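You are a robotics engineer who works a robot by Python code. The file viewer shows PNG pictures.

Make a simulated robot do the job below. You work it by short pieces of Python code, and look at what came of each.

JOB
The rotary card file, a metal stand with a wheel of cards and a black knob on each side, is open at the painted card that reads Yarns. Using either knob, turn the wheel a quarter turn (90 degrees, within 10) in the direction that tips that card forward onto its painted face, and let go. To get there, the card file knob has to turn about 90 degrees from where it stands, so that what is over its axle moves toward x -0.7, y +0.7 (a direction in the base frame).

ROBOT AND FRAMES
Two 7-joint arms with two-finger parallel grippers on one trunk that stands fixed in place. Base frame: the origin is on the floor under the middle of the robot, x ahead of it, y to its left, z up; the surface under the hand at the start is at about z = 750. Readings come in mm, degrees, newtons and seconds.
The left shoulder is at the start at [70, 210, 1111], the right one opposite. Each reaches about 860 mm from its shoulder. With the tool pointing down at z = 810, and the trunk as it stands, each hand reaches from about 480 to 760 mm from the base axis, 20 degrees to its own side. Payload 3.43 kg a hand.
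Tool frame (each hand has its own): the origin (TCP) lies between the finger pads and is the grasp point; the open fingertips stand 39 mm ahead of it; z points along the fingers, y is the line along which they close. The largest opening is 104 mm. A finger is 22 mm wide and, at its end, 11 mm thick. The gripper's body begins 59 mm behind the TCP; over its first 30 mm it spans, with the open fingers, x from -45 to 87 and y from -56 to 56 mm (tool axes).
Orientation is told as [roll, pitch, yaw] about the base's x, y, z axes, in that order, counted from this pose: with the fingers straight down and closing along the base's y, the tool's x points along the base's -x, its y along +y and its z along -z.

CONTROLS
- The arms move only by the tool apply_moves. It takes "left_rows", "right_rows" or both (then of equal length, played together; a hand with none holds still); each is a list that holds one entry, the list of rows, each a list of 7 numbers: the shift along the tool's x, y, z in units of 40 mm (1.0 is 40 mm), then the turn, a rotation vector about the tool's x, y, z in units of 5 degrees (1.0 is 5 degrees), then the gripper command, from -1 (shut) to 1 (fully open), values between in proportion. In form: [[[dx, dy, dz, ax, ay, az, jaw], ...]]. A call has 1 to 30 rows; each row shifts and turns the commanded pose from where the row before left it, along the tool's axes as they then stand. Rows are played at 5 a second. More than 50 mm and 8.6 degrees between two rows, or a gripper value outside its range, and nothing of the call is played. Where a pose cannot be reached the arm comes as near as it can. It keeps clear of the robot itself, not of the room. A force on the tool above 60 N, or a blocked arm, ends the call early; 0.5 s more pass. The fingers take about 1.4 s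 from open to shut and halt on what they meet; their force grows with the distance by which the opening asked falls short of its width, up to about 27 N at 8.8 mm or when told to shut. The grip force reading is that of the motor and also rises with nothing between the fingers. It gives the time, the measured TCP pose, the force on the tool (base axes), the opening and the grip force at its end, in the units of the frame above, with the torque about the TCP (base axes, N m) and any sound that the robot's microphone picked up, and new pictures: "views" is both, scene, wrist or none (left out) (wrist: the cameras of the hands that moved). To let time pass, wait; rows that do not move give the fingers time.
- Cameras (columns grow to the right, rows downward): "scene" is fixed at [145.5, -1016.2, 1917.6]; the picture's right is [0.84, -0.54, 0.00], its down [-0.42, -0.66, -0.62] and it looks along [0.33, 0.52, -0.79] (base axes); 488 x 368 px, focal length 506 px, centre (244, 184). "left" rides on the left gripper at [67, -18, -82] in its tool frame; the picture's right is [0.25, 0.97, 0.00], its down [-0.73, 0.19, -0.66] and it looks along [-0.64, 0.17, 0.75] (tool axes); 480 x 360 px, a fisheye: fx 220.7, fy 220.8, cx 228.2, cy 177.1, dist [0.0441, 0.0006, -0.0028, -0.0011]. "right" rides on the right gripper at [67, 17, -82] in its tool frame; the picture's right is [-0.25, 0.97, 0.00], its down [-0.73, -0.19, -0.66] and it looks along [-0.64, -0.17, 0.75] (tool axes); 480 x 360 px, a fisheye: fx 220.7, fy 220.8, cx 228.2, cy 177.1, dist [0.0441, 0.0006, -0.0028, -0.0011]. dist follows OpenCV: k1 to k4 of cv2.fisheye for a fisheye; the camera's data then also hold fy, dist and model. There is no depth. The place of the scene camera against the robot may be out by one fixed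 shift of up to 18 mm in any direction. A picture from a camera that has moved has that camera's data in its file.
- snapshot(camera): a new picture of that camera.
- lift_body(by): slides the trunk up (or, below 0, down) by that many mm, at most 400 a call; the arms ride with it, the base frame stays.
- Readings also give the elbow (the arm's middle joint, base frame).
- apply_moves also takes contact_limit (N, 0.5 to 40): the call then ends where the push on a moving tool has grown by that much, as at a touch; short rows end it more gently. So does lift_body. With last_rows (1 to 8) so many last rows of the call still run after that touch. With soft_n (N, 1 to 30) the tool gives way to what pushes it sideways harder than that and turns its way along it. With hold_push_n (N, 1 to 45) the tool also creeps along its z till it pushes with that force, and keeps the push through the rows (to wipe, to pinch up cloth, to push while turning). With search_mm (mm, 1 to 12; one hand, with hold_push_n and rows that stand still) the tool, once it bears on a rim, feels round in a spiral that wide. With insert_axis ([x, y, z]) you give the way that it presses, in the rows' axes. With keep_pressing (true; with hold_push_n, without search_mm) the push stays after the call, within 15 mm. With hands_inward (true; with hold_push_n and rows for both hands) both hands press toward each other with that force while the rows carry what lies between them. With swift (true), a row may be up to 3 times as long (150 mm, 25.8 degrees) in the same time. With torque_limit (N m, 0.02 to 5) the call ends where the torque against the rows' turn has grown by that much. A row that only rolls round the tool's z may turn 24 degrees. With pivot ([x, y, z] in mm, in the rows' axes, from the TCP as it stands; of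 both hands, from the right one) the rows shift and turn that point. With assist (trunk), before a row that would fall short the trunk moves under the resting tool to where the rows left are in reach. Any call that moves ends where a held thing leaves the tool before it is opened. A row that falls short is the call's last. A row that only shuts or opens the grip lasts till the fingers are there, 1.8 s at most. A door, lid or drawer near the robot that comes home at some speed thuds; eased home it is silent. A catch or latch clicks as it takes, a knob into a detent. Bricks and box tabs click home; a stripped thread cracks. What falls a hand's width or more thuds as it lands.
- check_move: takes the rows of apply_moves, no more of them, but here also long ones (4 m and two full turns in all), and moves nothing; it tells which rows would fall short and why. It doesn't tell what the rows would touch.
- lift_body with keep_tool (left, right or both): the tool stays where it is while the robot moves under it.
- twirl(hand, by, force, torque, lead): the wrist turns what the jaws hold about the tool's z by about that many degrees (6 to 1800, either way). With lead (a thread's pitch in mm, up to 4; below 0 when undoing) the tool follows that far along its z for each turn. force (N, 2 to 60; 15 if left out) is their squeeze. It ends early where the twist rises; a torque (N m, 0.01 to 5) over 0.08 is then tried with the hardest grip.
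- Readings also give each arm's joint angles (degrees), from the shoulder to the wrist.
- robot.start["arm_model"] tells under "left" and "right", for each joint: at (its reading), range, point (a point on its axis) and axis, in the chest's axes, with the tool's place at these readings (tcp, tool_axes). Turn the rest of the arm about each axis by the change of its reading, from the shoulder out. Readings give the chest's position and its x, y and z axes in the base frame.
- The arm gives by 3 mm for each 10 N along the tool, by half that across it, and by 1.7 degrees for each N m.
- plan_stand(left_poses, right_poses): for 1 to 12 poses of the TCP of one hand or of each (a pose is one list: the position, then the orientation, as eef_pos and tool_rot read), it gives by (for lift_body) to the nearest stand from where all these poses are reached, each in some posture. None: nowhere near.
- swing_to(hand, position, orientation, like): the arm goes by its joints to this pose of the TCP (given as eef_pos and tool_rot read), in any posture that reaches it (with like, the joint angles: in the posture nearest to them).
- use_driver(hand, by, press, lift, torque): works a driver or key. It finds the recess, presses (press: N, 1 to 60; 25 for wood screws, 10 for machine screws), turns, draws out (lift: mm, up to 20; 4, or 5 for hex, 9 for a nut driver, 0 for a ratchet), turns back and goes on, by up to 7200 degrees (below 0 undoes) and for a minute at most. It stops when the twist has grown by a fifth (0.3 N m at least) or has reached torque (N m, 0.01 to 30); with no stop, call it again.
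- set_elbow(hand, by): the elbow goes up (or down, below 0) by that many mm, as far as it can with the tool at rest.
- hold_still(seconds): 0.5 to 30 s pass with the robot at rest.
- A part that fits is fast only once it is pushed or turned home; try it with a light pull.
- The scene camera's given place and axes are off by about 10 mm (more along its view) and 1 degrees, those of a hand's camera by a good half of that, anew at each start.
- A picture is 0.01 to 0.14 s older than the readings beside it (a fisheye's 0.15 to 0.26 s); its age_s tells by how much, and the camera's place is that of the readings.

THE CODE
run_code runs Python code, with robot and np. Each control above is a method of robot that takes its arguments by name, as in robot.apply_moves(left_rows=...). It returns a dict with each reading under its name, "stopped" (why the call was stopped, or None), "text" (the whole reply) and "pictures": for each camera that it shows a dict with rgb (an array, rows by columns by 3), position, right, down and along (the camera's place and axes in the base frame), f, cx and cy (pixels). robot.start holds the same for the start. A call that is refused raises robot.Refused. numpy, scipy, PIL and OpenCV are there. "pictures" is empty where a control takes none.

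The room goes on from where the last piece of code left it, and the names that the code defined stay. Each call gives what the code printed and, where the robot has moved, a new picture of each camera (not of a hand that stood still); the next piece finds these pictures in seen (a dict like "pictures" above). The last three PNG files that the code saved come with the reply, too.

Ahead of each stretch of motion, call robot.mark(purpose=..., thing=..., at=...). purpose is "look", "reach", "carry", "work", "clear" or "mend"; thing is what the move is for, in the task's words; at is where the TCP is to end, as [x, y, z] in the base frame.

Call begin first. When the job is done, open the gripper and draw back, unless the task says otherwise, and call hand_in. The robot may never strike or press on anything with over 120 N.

Request:
begin()

```text
The code runs in /workdir/runs/start0.
time: 0.0
left_eef_pos: [507.9, -52.3, 1182.7]
left_tool_rot: [-0.1, 0.0, 0.0]
left_wrist_force: [0.7, -0.1, 0.4]
left_ft_torque: [0.0, -0.01, -0.03]
left_finger_gap: 103.9
left_finger_force: 0.1
left_joint angles: [150.4, -16.9, -147.0, 63.8, -25.3, 82.1, -168.6]
left_elbow: [258.3, 90.8, 1388.5]
right_eef_pos: [390.7, -426.9, 1046.5]
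right_tool_rot: [-0.1, -0.1, 0.0]
right_wrist_force: [0.9, 0.1, 0.5]
right_ft_torque: [-0.01, -0.03, -0.02]
right_finger_gap: 103.8
right_finger_force: 0.1
right_joint angles: [-13.3, 133.4, 13.4, 109.4, -69.3, 37.8, 127.1]
right_elbow: [150.7, -462.9, 1345.6]
trunk travel left (down, up): [-605.0, 335.0]
chest position: [-2.5, 4.4, 1111.9]
chest axes: [[1.0, 0.0002, 0.003], [-0.0002, 1.0, -0.0039], [-0.003, 0.0039, 1.0]]
at 0 s; pictures: scene, right, left
```

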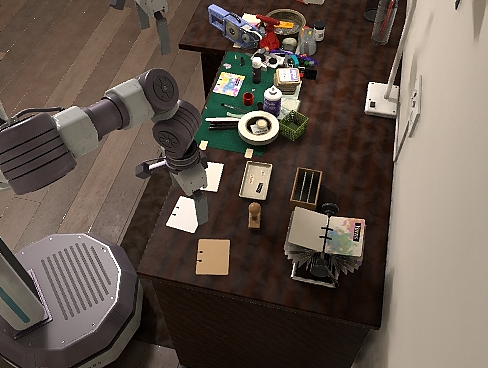

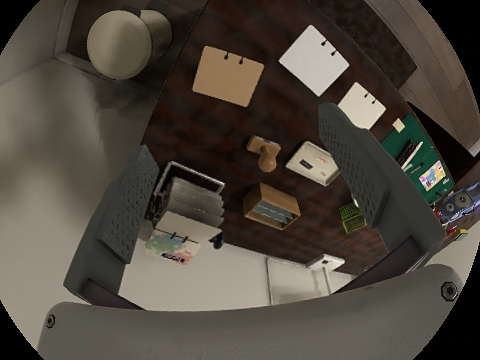

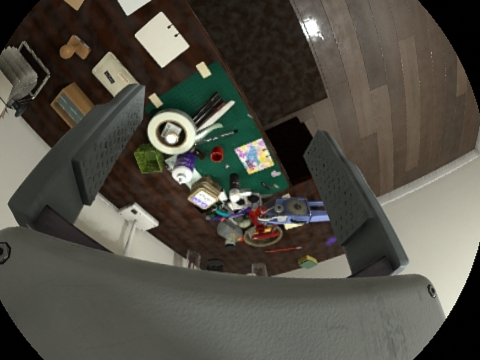

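```python
from PIL import Image
import cv2
S=robot.start
print(S.keys())
for k,p in S['pictures'].items():
    print(k,{a:b for a,b in p.items() if a!='rgb'})
def crop(rgb,box,sc,name):
    im=Image.fromarray(np.asarray(rgb).astype(np.uint8)).crop(box)
    im=im.resize((im.width*sc,im.height*sc),Image.BICUBIC); im.save(name)
crop(S['pictures']['scene']['rgb'],(270,185,390,305),8,'a.png')
crop(S['pictures']['right']['rgb'],(125,150,245,280),8,'b.png')
print(S['arm_model'])
```

```text
dict_keys(['stopped', 'text', 'time', 'left_eef_pos', 'left_tool_rot', 'left_wrist_force', 'left_ft_torque', 'left_finger_gap', 'left_finger_force', 'left_joint angles', 'left_elbow', 'right_eef_pos', 'right_tool_rot', 'right_wrist_force', 'right_ft_torque', 'right_finger_gap', 'right_finger_force', 'right_joint angles', 'right_elbow', 'trunk travel left (down, up)', 'chest position', 'chest axes', 'pictures', 'arm_model'])
scene {'position': array([  145.5, -1016.2,  1917.6]), 'right': array([ 0.8425, -0.5387,  0.    ]), 'down': array([-0.4243, -0.6637, -0.616 ]), 'along': array([ 0.3318,  0.519 , -0.7877]), 'f': 505.5, 'cx': 244.0, 'cy': 184.0, 'age_s': 0.052}
right {'position': array([ 322.5, -410. , 1128.3]), 'right': array([ 2.534e-01,  9.674e-01, -2.000e-04]), 'down': array([ 0.7284, -0.1908,  0.6581]), 'along': array([ 0.6365, -0.1669, -0.753 ]), 'f': 220.7, 'cx': 228.2, 'cy': 177.1, 'fy': 220.8, 'dist': array([ 0.0441,  0.0006, -0.0028, -0.0011]), 'model': 'fisheye', 'age_s': 0.232}
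left {'position': array([ 441.6,  -69.8, 1267.2]), 'right': array([-0.2532,  0.9674, -0.0019]), 'down': array([0.7284, 0.1919, 0.6577]), 'along': array([ 0.6366,  0.1652, -0.7532]), 'f': 220.7, 'cx': 228.2, 'cy': 177.1, 'fy': 220.8, 'dist': array([ 0.0441,  0.0006, -0.0028, -0.0011]), 'model': 'fisheye', 'age_s': 0.235}
{'left': {'at': [150.38, -16.86, -146.99, 63.81, -25.3, 82.08, -168.58], 'range': [[-66.0, 170.0], [-23.0, 147.0], [-147.0, 147.0], [2.0, 144.0], [-84.0, 84.0], [-115.0, 115.0], [-172.0, 172.0]], 'point': [[73.3, 134.5, -0.3], [73.3, 205.2, -0.1], [124.0, 174.0, 88.3], [261.8, 85.3, 277.6], [442.9, -48.5, 278.0], [516.4, -63.3, 267.1], [516.1, -62.9, 212.1]], 'axis': [[0.0, -1.0, -0.0039], [-0.8678, -0.0019, 0.4969], [-0.4755, 0.2932, -0.8294], [0.5936, 0.8028, -0.0565], [-0.1402, 0.034, -0.9895], [0.198, 0.9802, 0.0056], [0.0052, -0.0068, 1.0]], 'slides': [False, False, False, False, False, False, False], 'tcp': [515.4, -62.0, 67.6], 'tool_axes': [[-1.0, -0.0001, 0.0052], [-0.0001, 1.0, 0.0068], [-0.0052, 0.0068, -1.0]]}, 'right': {'at': [-13.33, 133.4, 13.41, 109.44, -69.35, 37.79, 127.08], 'range': [[-66.0, 170.0], [-23.0, 147.0], [-147.0, 147.0], [2.0, 144.0], [-84.0, 84.0], [-115.0, 115.0], [-172.0, 172.0]], 'point': [[73.3, -143.1, -1.4], [73.3, -213.8, -1.7], [90.4, -291.5, 69.2], [160.1, -467.9, 232.7], [370.0, -399.4, 188.5], [397.7, -436.1, 128.2], [397.4, -435.7, 73.2]], 'axis': [[0.0, -1.0, -0.0039], [-0.9724, -0.0009, 0.2335], [0.1604, -0.7292, 0.6653], [-0.0605, 0.6655, 0.744], [0.4792, -0.6344, 0.6065], [0.798, 0.6027, -0.0001], [-0.0048, 0.0062, -1.0]], 'slides': [False, False, False, False, False, False, False], 'tcp': [396.7, -434.8, -71.2], 'tool_axes': [[-1.0, 0.0003, 0.0048], [0.0004, 1.0, 0.0062], [-0.0048, 0.0062, -1.0]]}}
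at 0 s; pictures: a.png, b.png
```

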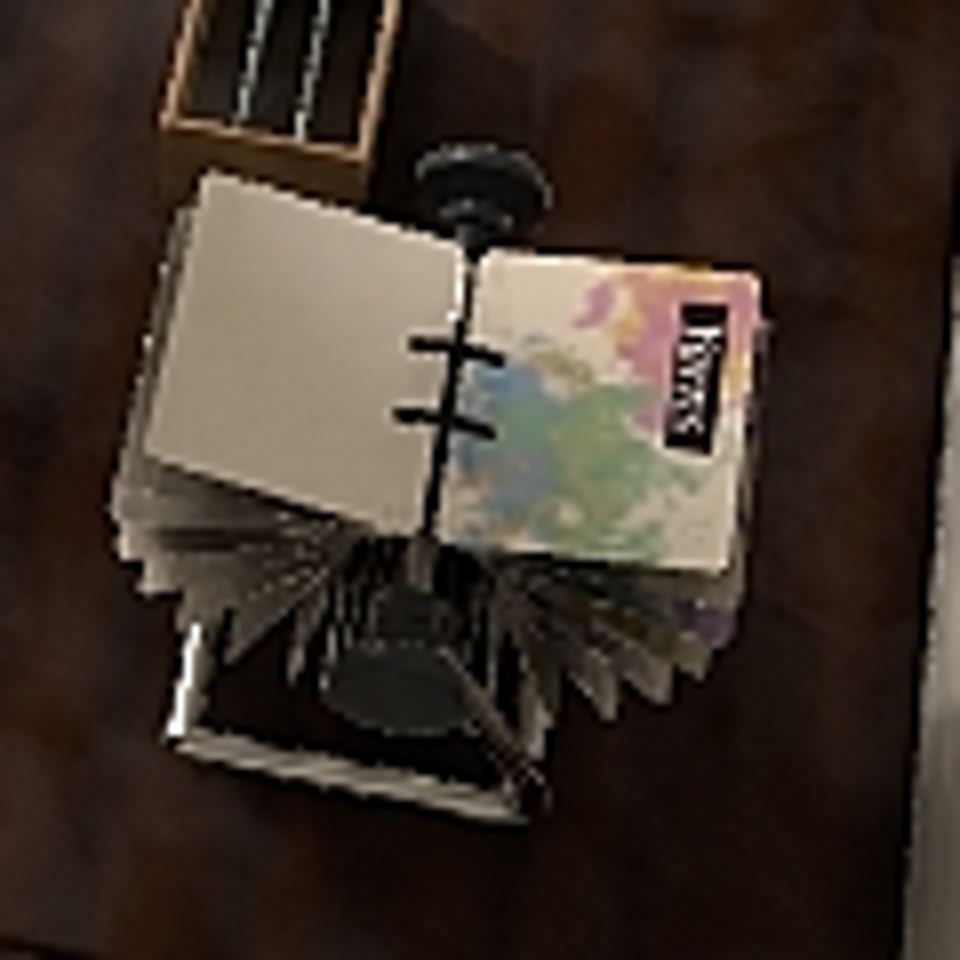

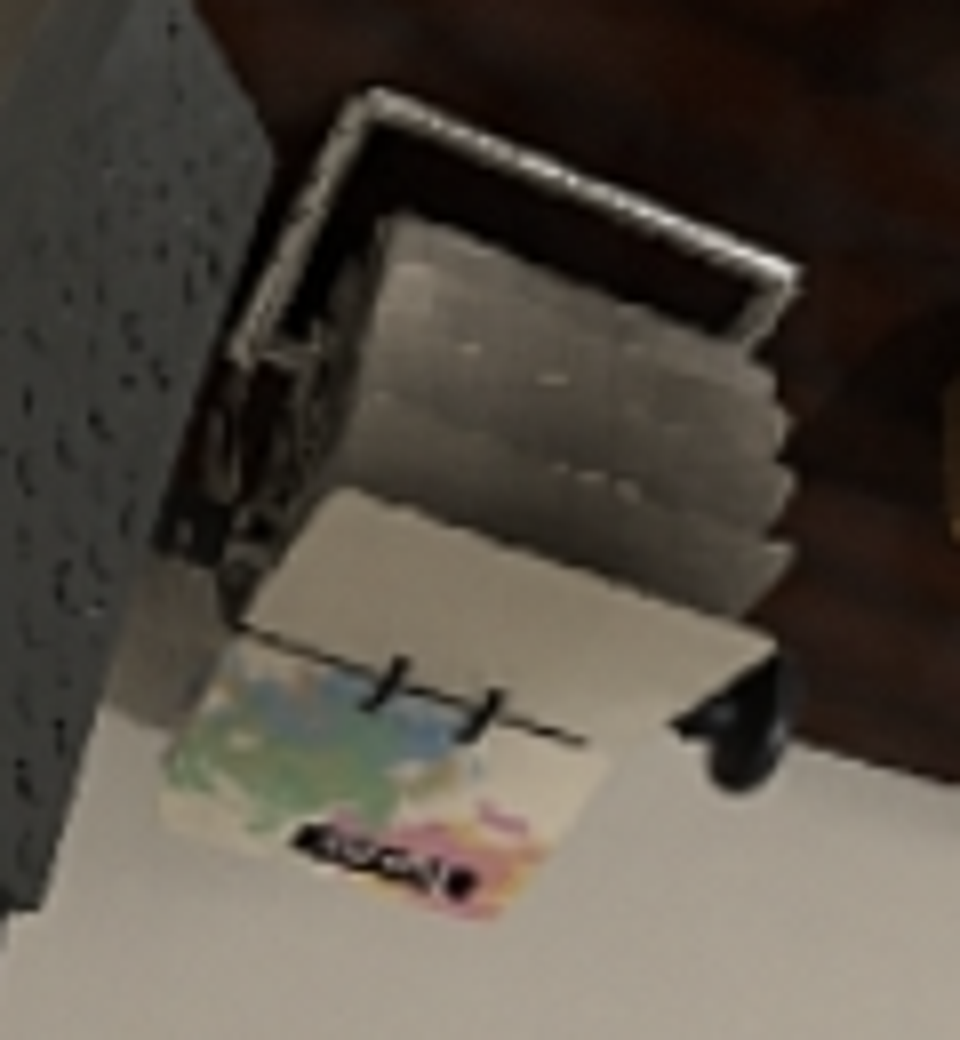

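```python
def ray(p,u,v):
    if p.get('model')=='fisheye':
        K=np.array([[p['f'],0,p['cx']],[0,p['fy'],p['cy']],[0,0,1.]])
        x,y=(u-p['cx'])/p['f'],(v-p['cy'])/p['fy']
        td=np.hypot(x,y); k=p['dist']; t=td
        for _ in range(30):
            t-= (t*(1+k[0]*t**2+k[1]*t**4+k[2]*t**6+k[3]*t**8)-td)/(1+3*k[0]*t**2+5*k[1]*t**4+7*k[2]*t**6+9*k[3]*t**8)
        c=np.array([np.sin(t)*x/td,np.sin(t)*y/td,np.cos(t)])
    else:
        c=np.array([(u-p['cx'])/p['f'],(v-p['cy'])/p['f'],1.])
    d=c[0]*np.array(p['right'])+c[1]*np.array(p['down'])+c[2]*np.array(p['along'])
    return np.array(p['position'],float),d/np.linalg.norm(d)
def proj(p,X):
    X=np.asarray(X,float)-p['position']
    x,y,z=X@p['right'],X@p['down'],X@p['along']
    if p.get('model')=='fisheye':
        r=np.hypot(x,y); t=np.arctan2(r,z); k=p['dist']
        td=t*(1+k[0]*t**2+k[1]*t**4+k[2]*t**6+k[3]*t**8)
        return np.stack([p['cx']+p['f']*td*x/r,p['cy']+p['fy']*td*y/r],-1)
    return np.stack([p['cx']+p['f']*x/z,p['cy']+p['f']*y/z],-1)
def tri(rs):
    A=np.zeros((3,3));b=np.zeros(3)
    for o,d in rs:
        M=np.eye(3)-np.outer(d,d);A+=M;b+=M@o
    X=np.linalg.solve(A,b)
    return X,[round(float(np.linalg.norm(np.cross(X-o,d))),1) for o,d in rs]
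def onz(r,z):
    o,d=r; return o+d*(z-o[2])/d[2]
np.set_printoptions(precision=2,suppress=True)
ps,pr,pl=[S['pictures'][k] for k in('scene','right','left')]
sa=lambda x,y:ray(ps,270+x/8-.5,185+y/8-.5)
ra=lambda x,y:ray(pr,125+x/8-.5,150+y/8-.5)
for n,a,b in [('farknob',(483,190),(755,720)),('ring1',(455,350),(485,715)),('ring2',(445,423),(392,684)),('card far outer',(762,272),(500,920)),('card near outer',(725,572),(152,815)),('blank far outer',(205,175),(778,640)),('blank near outer',(145,455),(345,485)),('base near front',(175,742),(372,97))]:
    print(n,tri([sa(*a),ra(*b)]))
for z in(850,870,890): print('near knob face',onz(sa(405,688),z))
for n,uv in [('desk corner',(137,271)),('desk corner wall',(380,326)),('wall edge',(392,150)),('base rear',(335,286))]:
    print(n,onz(ray(ps,*uv),750))
crop(ps['rgb'],(0,0,488,368),3,'a.png')
crop(pr['rgb'],(0,0,480,360),3,'b.png')
crop(pl['rgb'],(0,20,120,140),8,'c.png')
```

```text
farknob (array([ 712.2 , -523.72,  878.44]), [12.5, 12.5])
ring1 (array([ 655.15, -575.23,  904.51]), [10.9, 10.9])
ring2 (array([ 637.53, -592.56,  904.24]), [10.1, 10.1])
card far outer (array([ 744.92, -607.72,  912.83]), [11.6, 11.6])
card near outer (array([ 668.74, -677.73,  914.56]), [9.5, 9.5])
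blank far outer (array([ 624.01, -492.15,  917.51]), [11.5, 11.5])
blank near outer (array([ 551.13, -559.94,  919.71]), [9.2, 9.2])
base near front (array([ 554.34, -585.12,  785.11]), [8.7, 8.7])
near knob face [ 607.   -628.53  850.  ]
near knob face [ 598.35 -635.8   870.  ]
near knob face [ 589.71 -643.06  890.  ]
desk corner [ 250.59 -338.41  750.  ]
desk corner wall [ 679.36 -788.17  750.  ]
wall edge [1095.21 -381.1   750.  ]
base rear [ 654.86 -647.35  750.  ]
at 0 s; pictures: a.png, b.png, c.png
```

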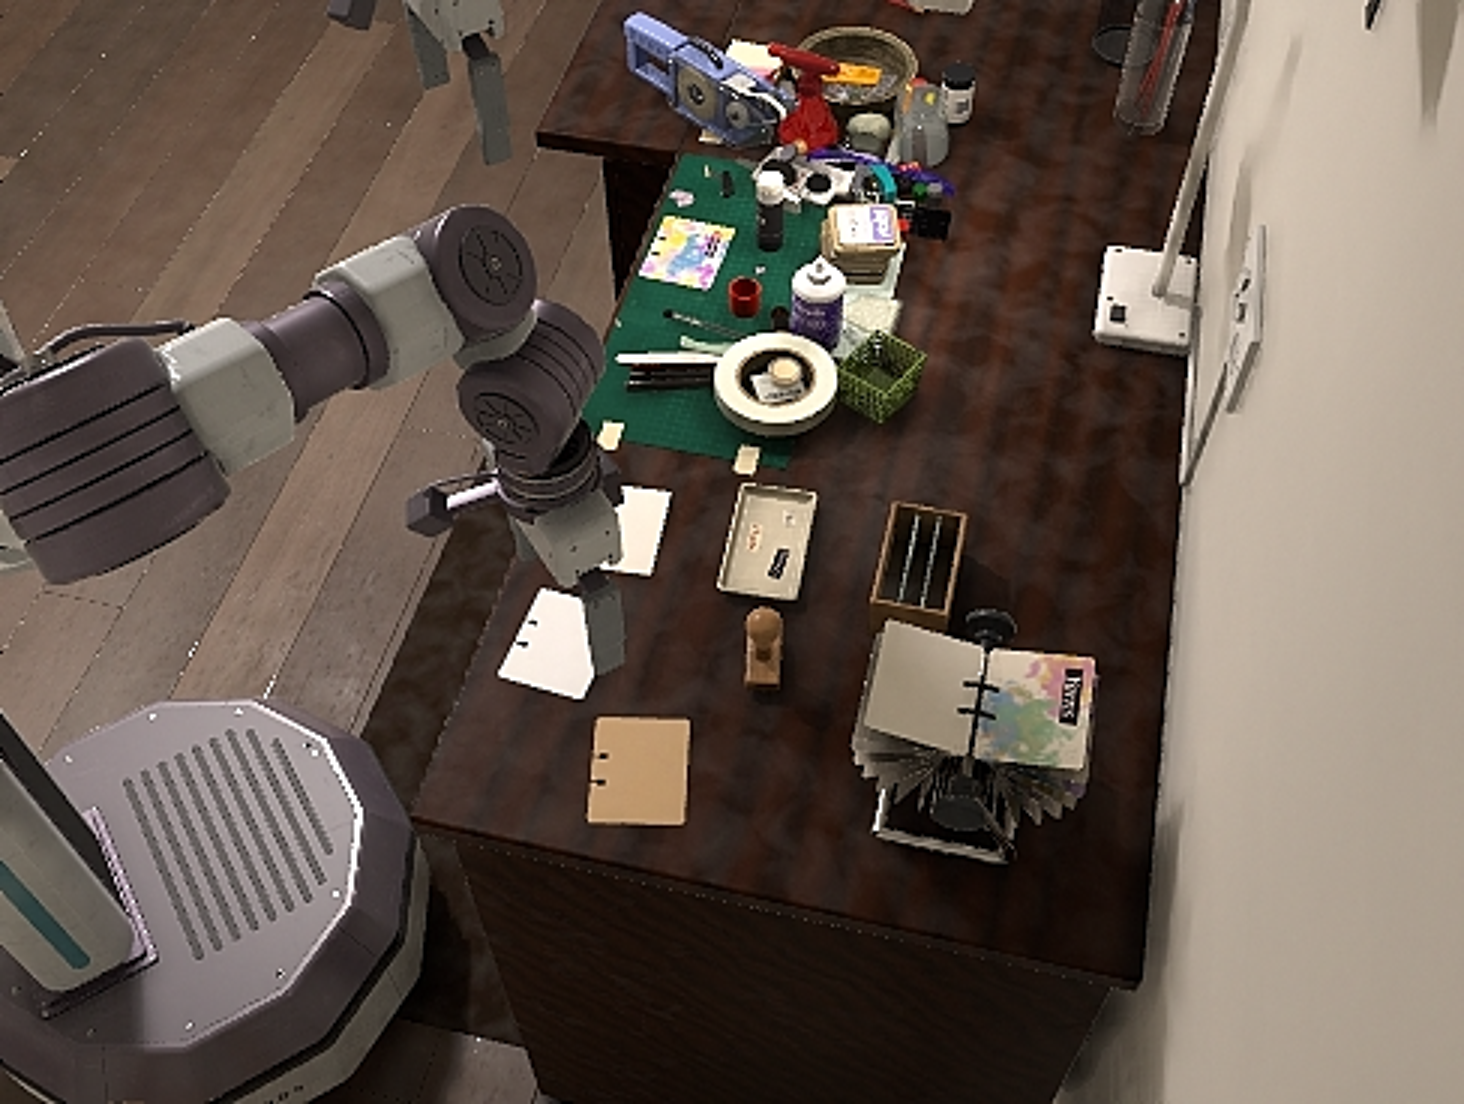

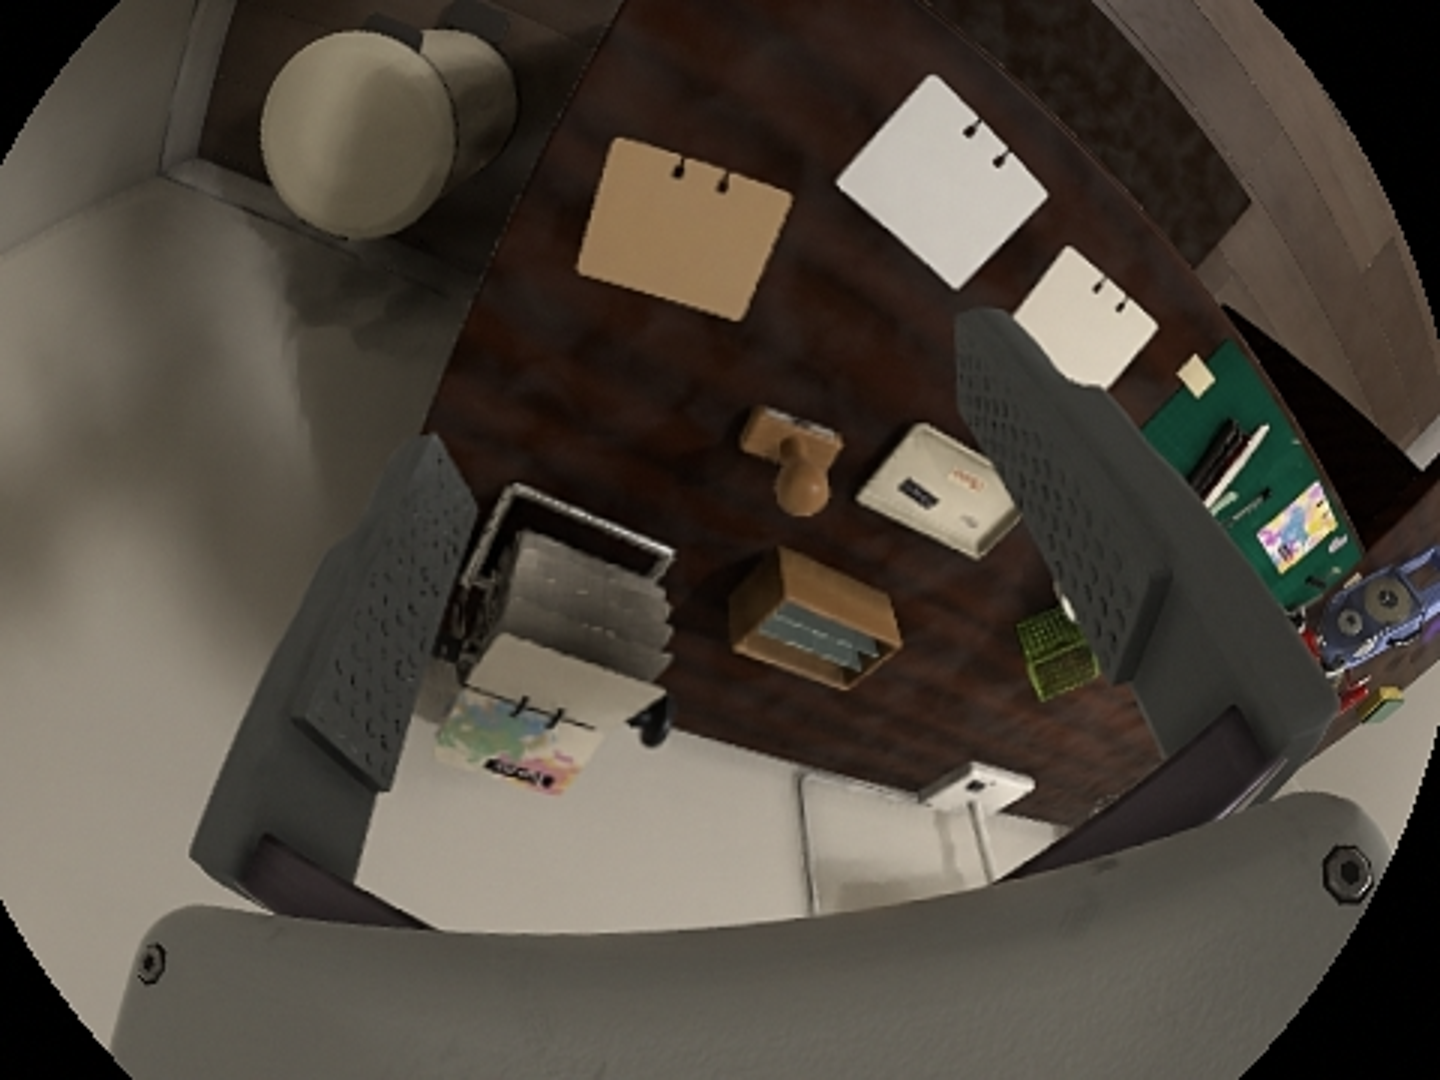

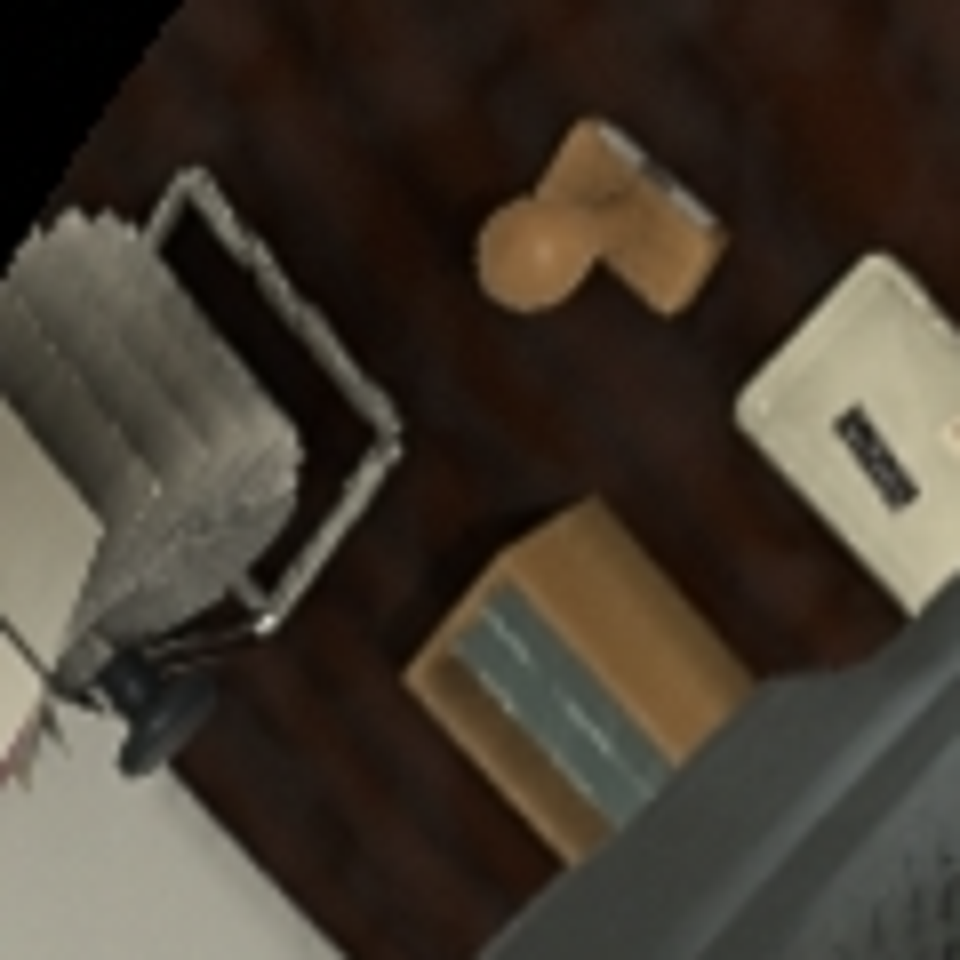

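```python
def avg(cam,n=8):
    L=[robot.snapshot(camera=cam)['pictures'][cam] for _ in range(n)]
    p=dict(L[-1]); p['rgb']=np.mean([l['rgb'].astype(float) for l in L],0); return p
ps,pr,pl=avg('scene'),avg('right'),avg('left')
def cropg(rgb,box,sc,name,g=0.7):
    a=(np.clip(np.asarray(rgb,float)/255,0,1)**g*255)
    crop(a,box,sc,name)
cropg(ps['rgb'],(150,130,390,300),6,'a.png')
cropg(pr['rgb'],(135,15,425,275),5,'b.png')
cropg(pl['rgb'],(0,0,290,190),5,'c.png')
```

```text
at 0 s; pictures: a.png, b.png, c.png
```

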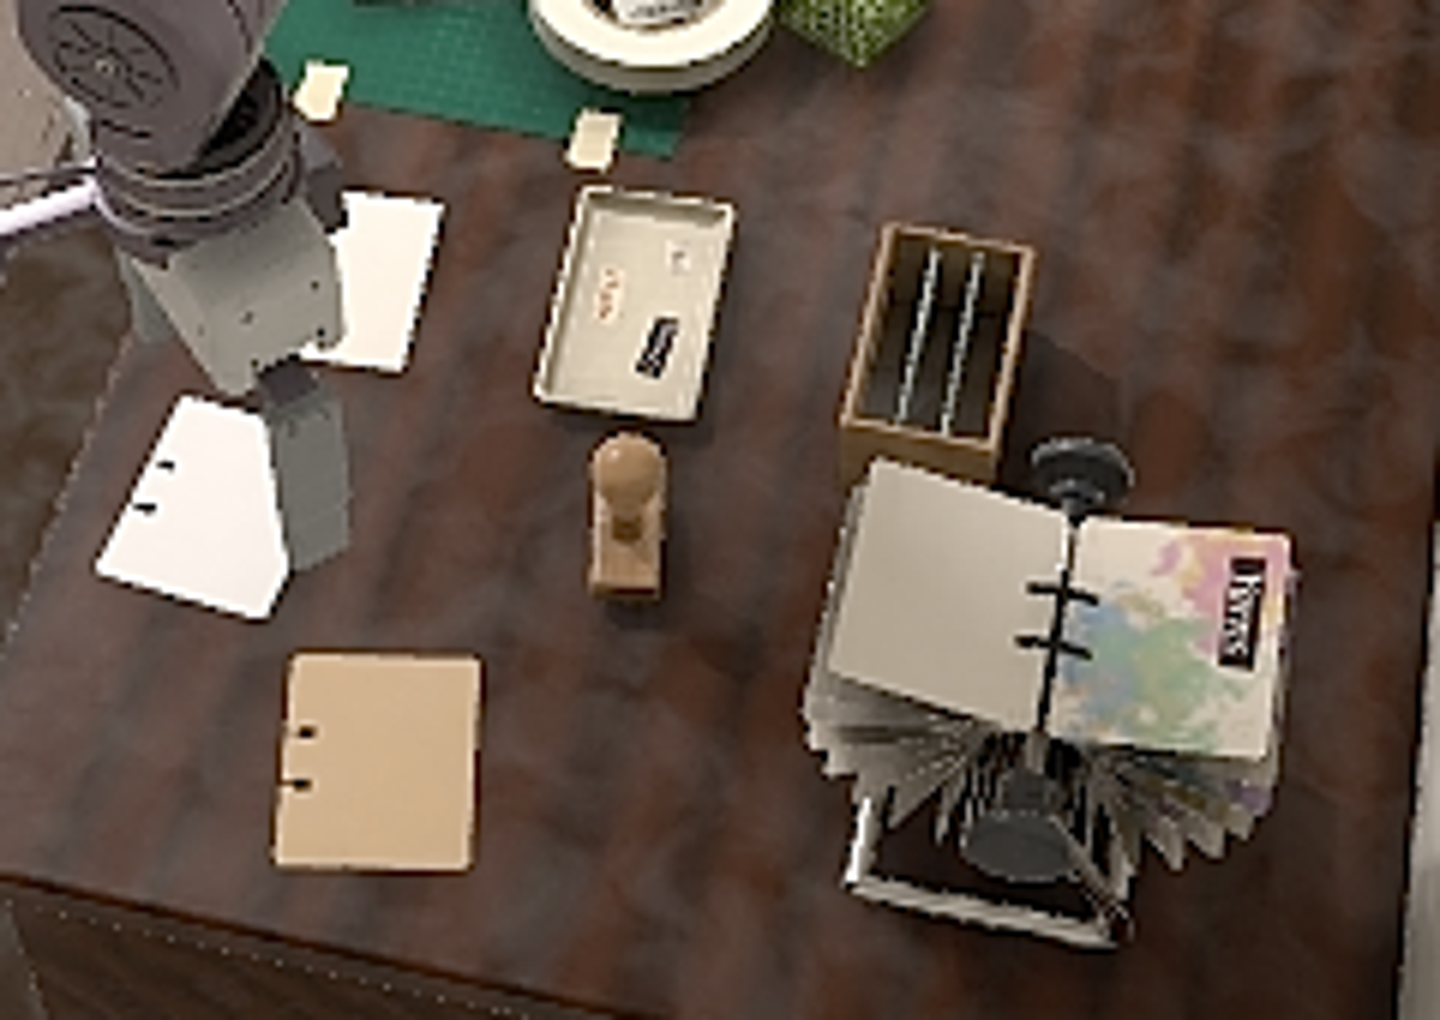

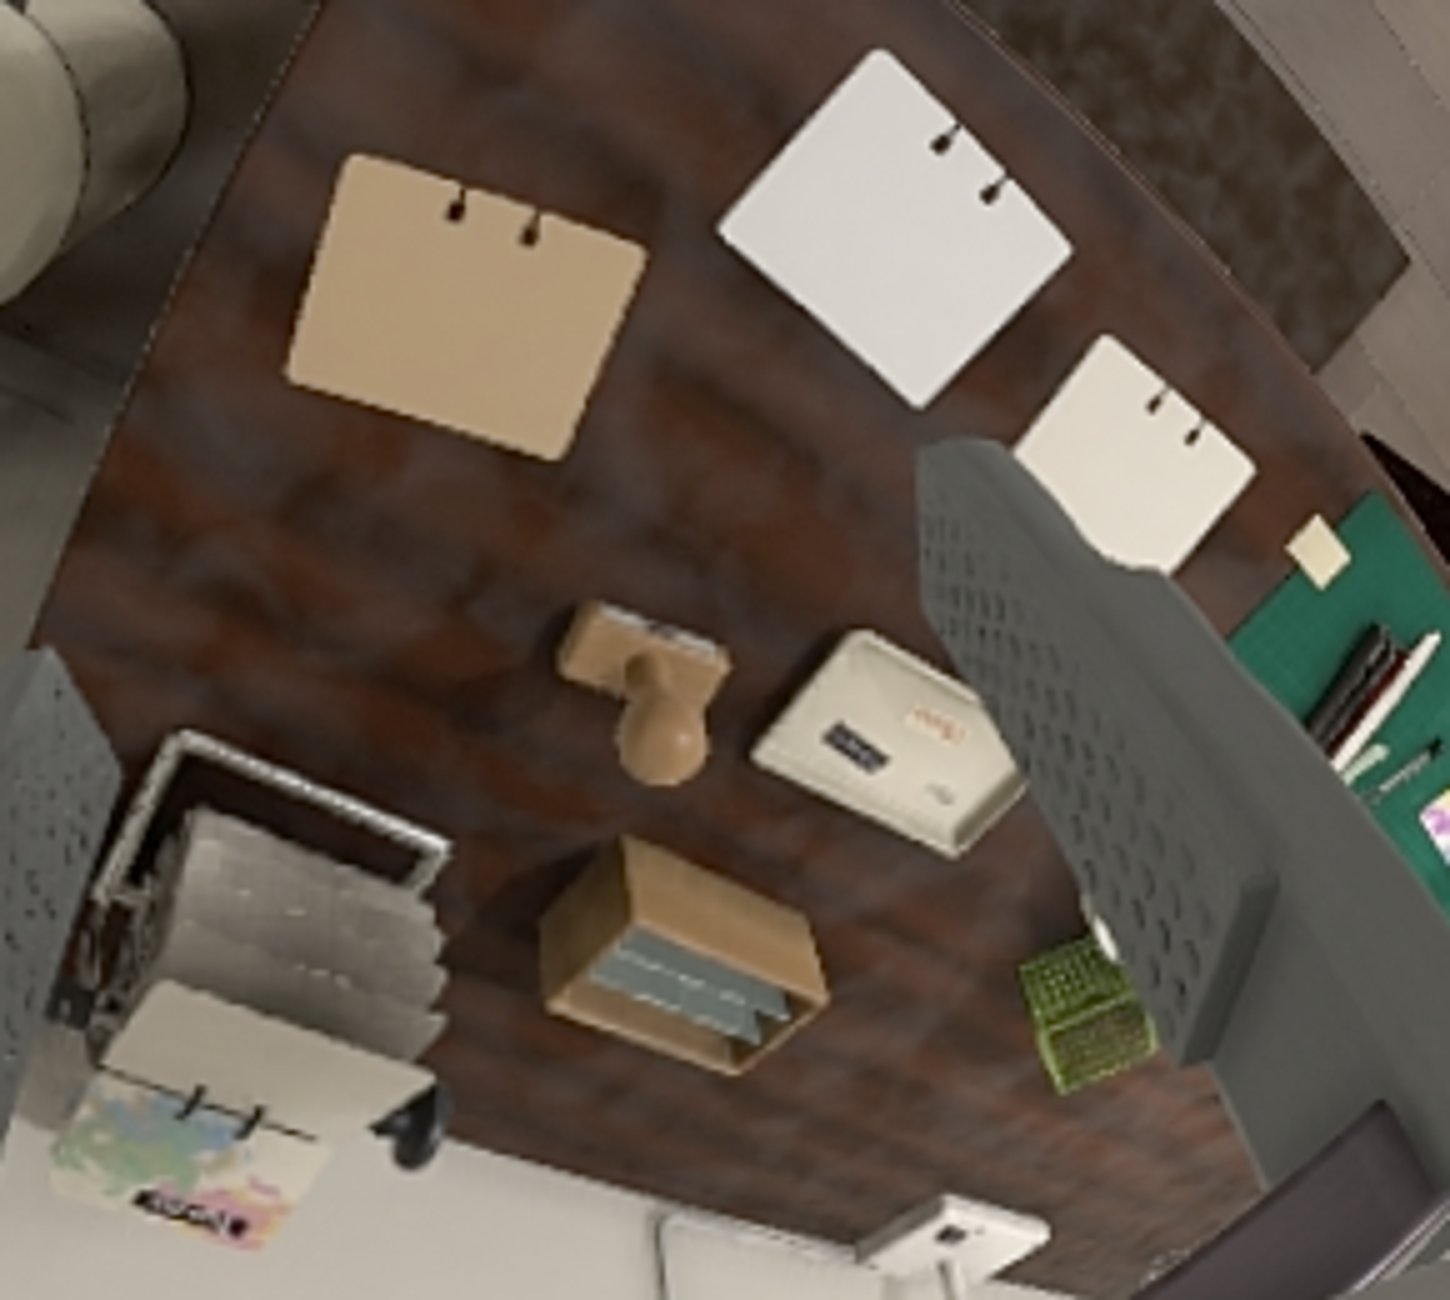

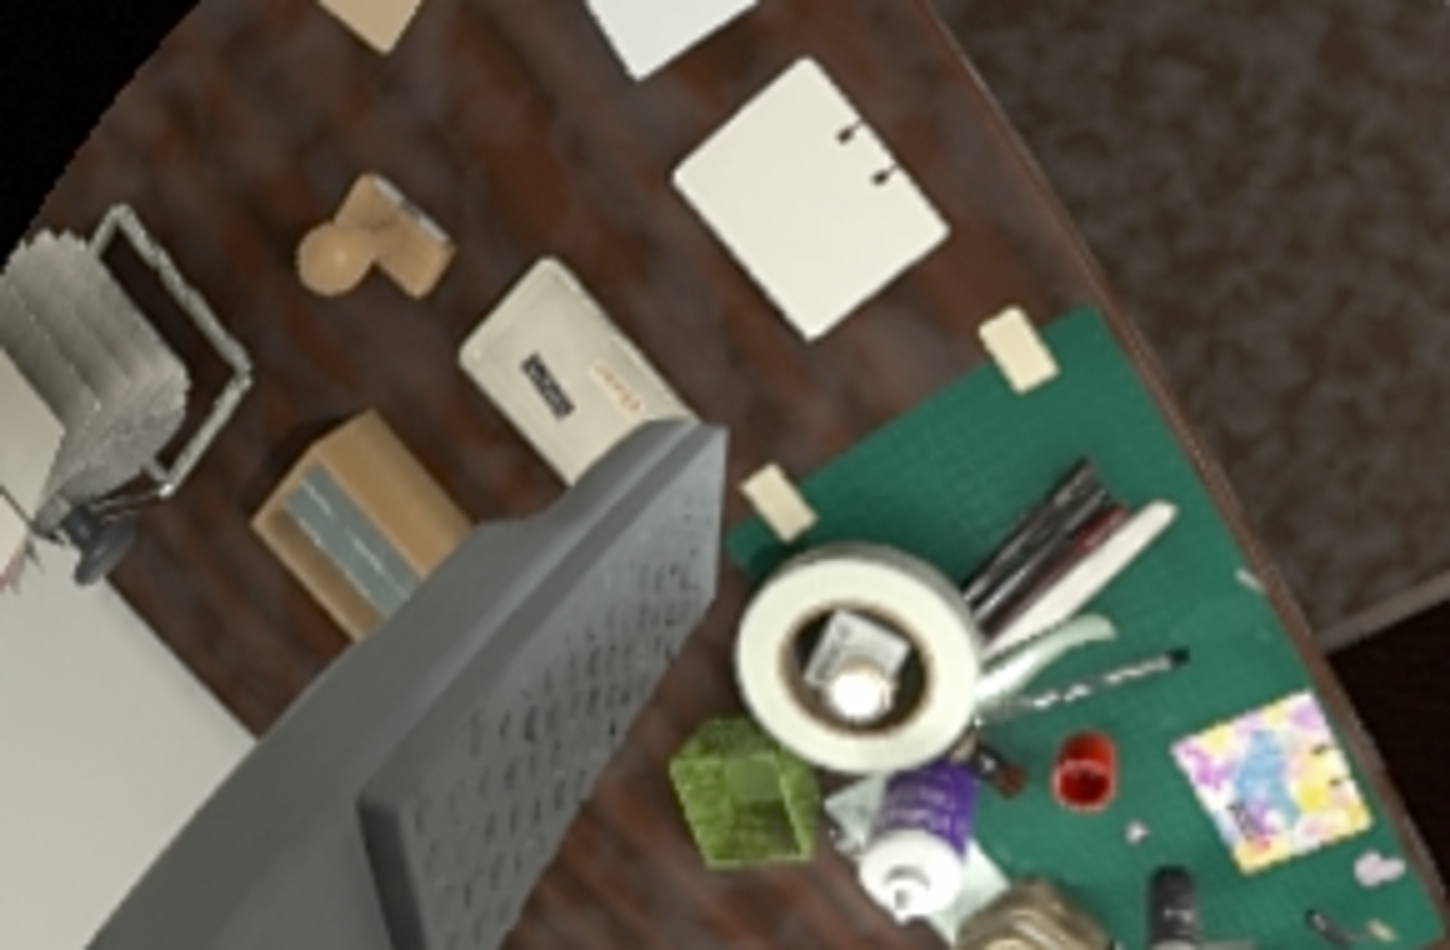

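```python
from scipy.optimize import least_squares
from scipy.spatial.transform import Rotation as Rot
s6=lambda x,y:('s',150+x/6-.5,130+y/6-.5)
r5=lambda x,y:('r',135+x/5-.5,15+y/5-.5)
l5=lambda x,y:('l',x/5-.5,y/5-.5)
s8=lambda x,y:('s',270+x/8-.5,185+y/8-.5)
r8=lambda x,y:('r',125+x/8-.5,150+y/8-.5)
l8=lambda x,y:('l',x/8-.5,20+y/8-.5)
s3=lambda x,y:('s',x/3-.5,y/3-.5)
r3=lambda x,y:('r',x/3-.5,y/3-.5)
F={
'tanh1':(1,[s6(301,784),r5(456,211)]),
'tanh2':(1,[s6(306,732),r5(530,234)]),
'tanc1':(1,[s6(273,868),r5(349,153)]),
'tanc2':(1,[s6(291,653),r5(650,250)]),
'tanc3':(1,[s6(484,657),r5(560,464),l5(387,55)]),
'tanc4':(1,[s6(472,872),r5(285,380)]),
'wh1':(1,[s6(148,510),r5(940,144)]),
'wh2':(1,[s6(167,465),r5(990,194)]),
'wc1':(1,[s6(94,572),r5(880,44)]),
'wc2':(1,[s6(268,620),r5(716,230)]),
'wc3':(1,[r5(920,411),l5(638,82)]),
'wc4':(1,[s6(182,394),r5(1076,249)]),
'ch1':(1,[r5(1154,405),l5(845,134)]),
'ch2':(1,[r5(1192,436),l5(880,178)]),
'cc1':(1,[s6(404,373),l5(670,178)]),
'cc2':(1,[s6(444,201),l5(811,343)]),
'cc3':(1,[r5(1106,332),l5(807,54)]),
'cc4':(1,[r5(1258,469),l5(952,232)]),
'tape1':(1,[s6(322,92),r5(1319,551),l5(1018,350)]),
'tape2':(1,[s6(595,140),l5(779,502)]),
'pcard':(1,[s3(688,253),r3(1298,529),l5(1272,783)]),
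'label':(0,[s6(657,347),r5(855,749),l5(547,387)]),
'stamp':(0,[s6(629,468),r5(663,742),l5(334,260)]),
'boxc1':(0,[s6(997,447),r5(546,1008),l5(251,522)]),
'boxc2':(0,[s6(1036,243),r5(737,1075)]),
'boxc3':(0,[s6(885,225),r5(829,999)]),
'lampbtn':(0,[s3(1118,313),r5(950,1235)]),
'farknob':(0,[s8(483,185),r8(757,722),l8(170,722)]),
'ring1':(0,[s8(455,348),r8(485,715)]),
'ring2':(0,[s8(445,421),r8(392,684)]),
'cardfar':(0,[s8(762,272),r8(500,920)]),
'cardnear':(0,[s8(725,572),r8(152,815)]),
'blankfar':(0,[s8(205,175),r8(778,640),l8(105,527)]),
'blanknear':(0,[s8(145,455),r8(345,485)]),
'basenf':(0,[s8(178,742),r8(373,98),l8(192,178)]),
'baseff':(0,[r8(790,278),l8(394,435)]),
}
cams={'s':ps,'r':pr,'l':pl}
def adj(p,v):
    q=dict(p); B=np.array([p['right'],p['down'],p['along']]).T
    B2=B@Rot.from_rotvec(np.radians(v[3:6])).as_matrix()
    q['position']=np.array(p['position'])+B@v[:3]; q['right'],q['down'],q['along']=B2.T; return q
names=list(F)
X0=np.array([tri([ray(cams[c],u,v) for c,u,v in F[n][1]])[0] for n in names])
def res(x):
    cs={c:adj(cams[c],x[6*i:6*i+6]) for i,c in enumerate('srl')}
    zt=x[18]; X=x[19:].reshape(-1,3); r=[]
    for n,P in zip(names,X):
        for c,u,v in F[n][1]: r+=list((proj(cs[c],P)-[u,v])/0.4)
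        if F[n][0]: r.append((P[2]-zt)/0.3)
    r+=list(x[:3]/10)+list(x[3:6]/0.7)+list(x[6:9]/3.5)+list(x[9:12]/.4)+list(x[12:15]/3.5)+list(x[15:18]/.4)+[(zt-750.5)/3]
    return np.array(r)
o=least_squares(res,np.r_[np.zeros(18),750,X0.ravel()],loss='soft_l1')
print(o.cost,o.x[:19].round(2))
PX=dict(zip(names,o.x[19:].reshape(-1,3)))
cs={c:adj(cams[c],o.x[6*i:6*i+6]) for i,c in enumerate('srl')}
for n in names: print(n,PX[n],[ (proj(cs[c],PX[n])-[u,v]).round(1) for c,u,v in F[n][1]])
```

```text
19.056934750068258 [ 21.2   -0.06   2.07  -1.47  -0.99  -0.07  -2.36  -7.07  -1.7   -0.28
  -0.25   0.18   0.78   1.97   4.    -0.31   0.09  -0.11 752.14]
tanh1 [ 381.72 -432.88  752.16] [array([0.1, 0.2]), array([ 0.1, -0. ])]
tanh2 [ 395.47 -411.65  752.15] [array([-0.1,  0.2]), array([0.1, 0.1])]
tanc1 [ 353.34 -460.67  752.13] [array([ 0.3, -0.2]), array([-0.1, -0.2])]
tanc2 [ 409.58 -374.09  752.17] [array([0.2, 0.3]), array([ 0.2, -0.1])]
tanc3 [ 479.63 -420.77  752.15] [array([-0.3,  0.3]), array([0.1, 0. ]), array([-0.1,  0.3])]
tanc4 [ 422.64 -506.38  752.1 ] [array([-0.2, -0.3]), array([-0.2,  0.1])]
wh1 [ 390.44 -271.09  752.14] [array([-0.1, -0.1]), array([-0.1,  0. ])]
wh2 [ 409.72 -254.31  752.15] [array([0.1, 0. ]), array([ 0. , -0.1])]
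wc1 [ 354.63 -287.54  752.13] [array([-0.1, -0.2]), array([-0.1,  0. ])]
wc2 [ 407.73 -351.65  752.12] [array([-0.6,  0. ]), array([-0.1,  0.2])]
wc3 [ 486.79 -286.41  752.14] [array([-0.,  0.]), array([ 0., -0.])]
wc4 [ 433.61 -222.09  752.14] [array([-0.1,  0.1]), array([0. , 0.1])]
ch1 [ 498.97 -187.77  752.16] [array([-0. , -0.1]), array([-0. ,  0.1])]
ch2 [ 515.34 -168.82  752.14] [array([-0. ,  0.1]), array([ 0.1, -0.1])]
cc1 [ 529.16 -266.18  752.09] [array([-0. , -0.4]), array([-0.2, -0.1])]
cc2 [ 597.41 -188.27  752.16] [array([0. , 0.1]), array([0.1, 0. ])]
cc3 [ 466.32 -210.36  752.18] [array([-0.2, -0.1]), array([0.1, 0.2])]
cc4 [ 534.23 -133.22  752.13] [array([ 0.2, -0.2]), array([-0.2,  0.2])]
tape1 [581.19 -92.47 752.13] [array([-0.2, -0.1]), array([-0.1,  0.1]), array([ 0. , -0.1])]
tape2 [ 681.49 -194.96  752.16] [array([0.1, 0. ]), array([ 0.1, -0.1])]
pcard [786.59  97.65 752.13] [array([-0.1, -0.1]), array([-0. ,  0.1]), array([-0. , -0.1])]
label [ 637.36 -321.5   756.12] [array([ 0.4, -0.2]), array([ 0.1, -0. ]), array([-0. , -0.3])]
stamp [ 566.26 -405.54  813.79] [array([0. , 0.2]), array([0.1, 0.1]), array([-0. , -0.1])]
boxc1 [ 710.47 -479.83  808.15] [array([-0.2,  0.3]), array([0. , 0.1]), array([0. , 0.2])]
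boxc2 [ 795.74 -397.13  805.75] [array([0. , 0.5]), array([0.3, 0.2])]
boxc3 [ 743.81 -349.45  806.61] [array([-0. , -0.2]), array([-0.1, -0.1])]
lampbtn [1106.36 -252.73  778.33] [array([0., 0.]), array([0.1, 0. ])]
farknob [ 705.39 -535.66  865.78] [array([-0.3,  0.2]), array([-0., -0.]), array([-0. ,  0.7])]
ring1 [ 651.02 -588.69  890.12] [array([-0. ,  0.1]), array([0., 0.])]
ring2 [ 633.91 -606.52  889.51] [array([ 0. , -0.1]), array([-0. , -0.1])]
cardfar [ 738.48 -621.06  901.15] [array([-0. ,  0.1]), array([0., 0.])]
cardnear [ 664.54 -692.97  901.94] [array([ 0., -0.]), array([-0., -0.])]
blankfar [ 620.19 -504.14  901.72] [array([ 0.2, -0.3]), array([-0. , -0.1]), array([-0.1, -0.1])]
blanknear [ 548.93 -574.28  901.71] [array([ 0.1, -0.2]), array([-0.1, -0.1])]
basenf [ 554.17 -600.9   758.6 ] [array([ 0.5, -0.4]), array([-0.1, -0.1]), array([ 0. , -0.4])]
baseff [ 644.86 -511.    760.12] [array([-0. ,  0.1]), array([ 0.1, -0.1])]
at 0 s; pictures: none, as the robot has not moved
```

```python
a=(PX['cardfar']-PX['cardnear'])+(PX['blankfar']-PX['blanknear'])+(PX['baseff']-PX['basenf']); a[2]=0; a/=np.linalg.norm(a)
up=np.array([0,0,1.]); u=np.cross(up,a)
C=(PX['ring1']+PX['ring2'])/2; C[2]=PX['farknob'][2]
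loc=lambda P:np.array([(P-C)@u,(P-C)@a,P[2]])
print(a,u,C)
for n in ['farknob','ring1','ring2','cardfar','cardnear','blankfar','blanknear','basenf','baseff','stamp','tanc1']: print(n,loc(PX[n]))
for n,uv in [('desk corner',(137,271)),('desk corner wall',(380,326)),('wall edge',(392,150)),('base rear',(335,286))]:
    print(n,loc(onz(ray(cs['s'],*uv),752)))
print('near face',loc(onz(ray(cs['s'],*s8(403,688)[1:]),866)))
for xy in[(620,0),(430,425)]: print('edge',loc(onz(ray(cs['r'],*r3(*xy)[1:]),752)))
for xy in[(165,170),(185,0),(450,290)]: print('floor/wall',loc(onz(ray(cs['r'],*r3(*xy)[1:]),60)))
cropg(ps['rgb'],(295,240,350,295),18,'a.png',0.5)
cropg(ps['rgb'],(310,192,350,227),20,'b.png',0.5)
cropg(pl['rgb'],(0,80,50,125),18,'c.png',0.5)
K=C-88*a
def pose(K,al,th,dep=20):
    al,th=np.radians([al,th]); rad=up*np.cos(th)+u*np.sin(th)
    z=-rad*np.sin(al)+a*np.cos(al); x=-a*np.sin(al)-rad*np.cos(al); y=np.cross(z,x)
    return K-dep*z,np.array([x,y,z]).T
R0=np.diag([-1.,1,-1])
rpy=lambda R:Rot.from_matrix(R@R0.T).as_euler('xyz',degrees=True)
fromrpy=lambda e:Rot.from_euler('xyz',e,degrees=True).as_matrix()@R0
for al,t0 in[(0,0),(45,30),(60,20),(60,30),(70,15),(70,20),(70,25),(70,30)]:
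    L=[list(map(float,np.r_[p,rpy(R)])) for p,R in[pose(K,al,t0+d) for d in(0,30,60,90)]]
    try: print(al,t0,robot.plan_stand(right_poses=L)['text'])
    except Exception as e: print(al,t0,e)
```

```text
[0.71 0.7  0.  ] [-0.7   0.71  0.  ] [ 642.46 -597.61  865.78]
farknob [  0.05  88.3  865.78]
ring1 [  0.36  12.35 890.12]
ring2 [ -0.36 -12.35 889.51]
cardfar [-84.04  52.02 901.15]
cardnear [-83.48 -51.13 901.94]
blankfar [ 82.26  49.65 901.72]
blanknear [ 82.21 -50.34 901.71]
basenf [ 59.56 -65.27 758.6 ]
baseff [ 60.07  62.43 760.12]
stamp [190.38  80.33 813.79]
tanc1 [ 300.35 -110.14  752.13]
desk corner [ 447.81 -136.01  752.  ]
desk corner wall [-164.69 -140.14  752.  ]
wall edge [-156.71  417.39  752.  ]
base rear [-48.03 -62.3  752.  ]
near face [ -1.78 -88.64 866.  ]
edge [ 365.62 -142.48  752.  ]
edge [  74.18 -137.31  752.  ]
floor/wall [-177.7  -863.53   60.  ]
floor/wall [ 127.5  -902.54   60.  ]
floor/wall [-174.71 -258.89   60.  ]
solution.py:74: UserWarning: Gimbal lock detected. Setting third angle to zero since it is not possible to uniquely determine all angles.
0 0 by: None
45 30 by: -200.0
60 20 by: -100.0
60 30 by: -200.0
70 15 by: None
70 20 by: -100.0
70 25 by: -100.0
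70 30 by: -200.0
at 0 s; pictures: scene, a.png, b.png, c.png
```

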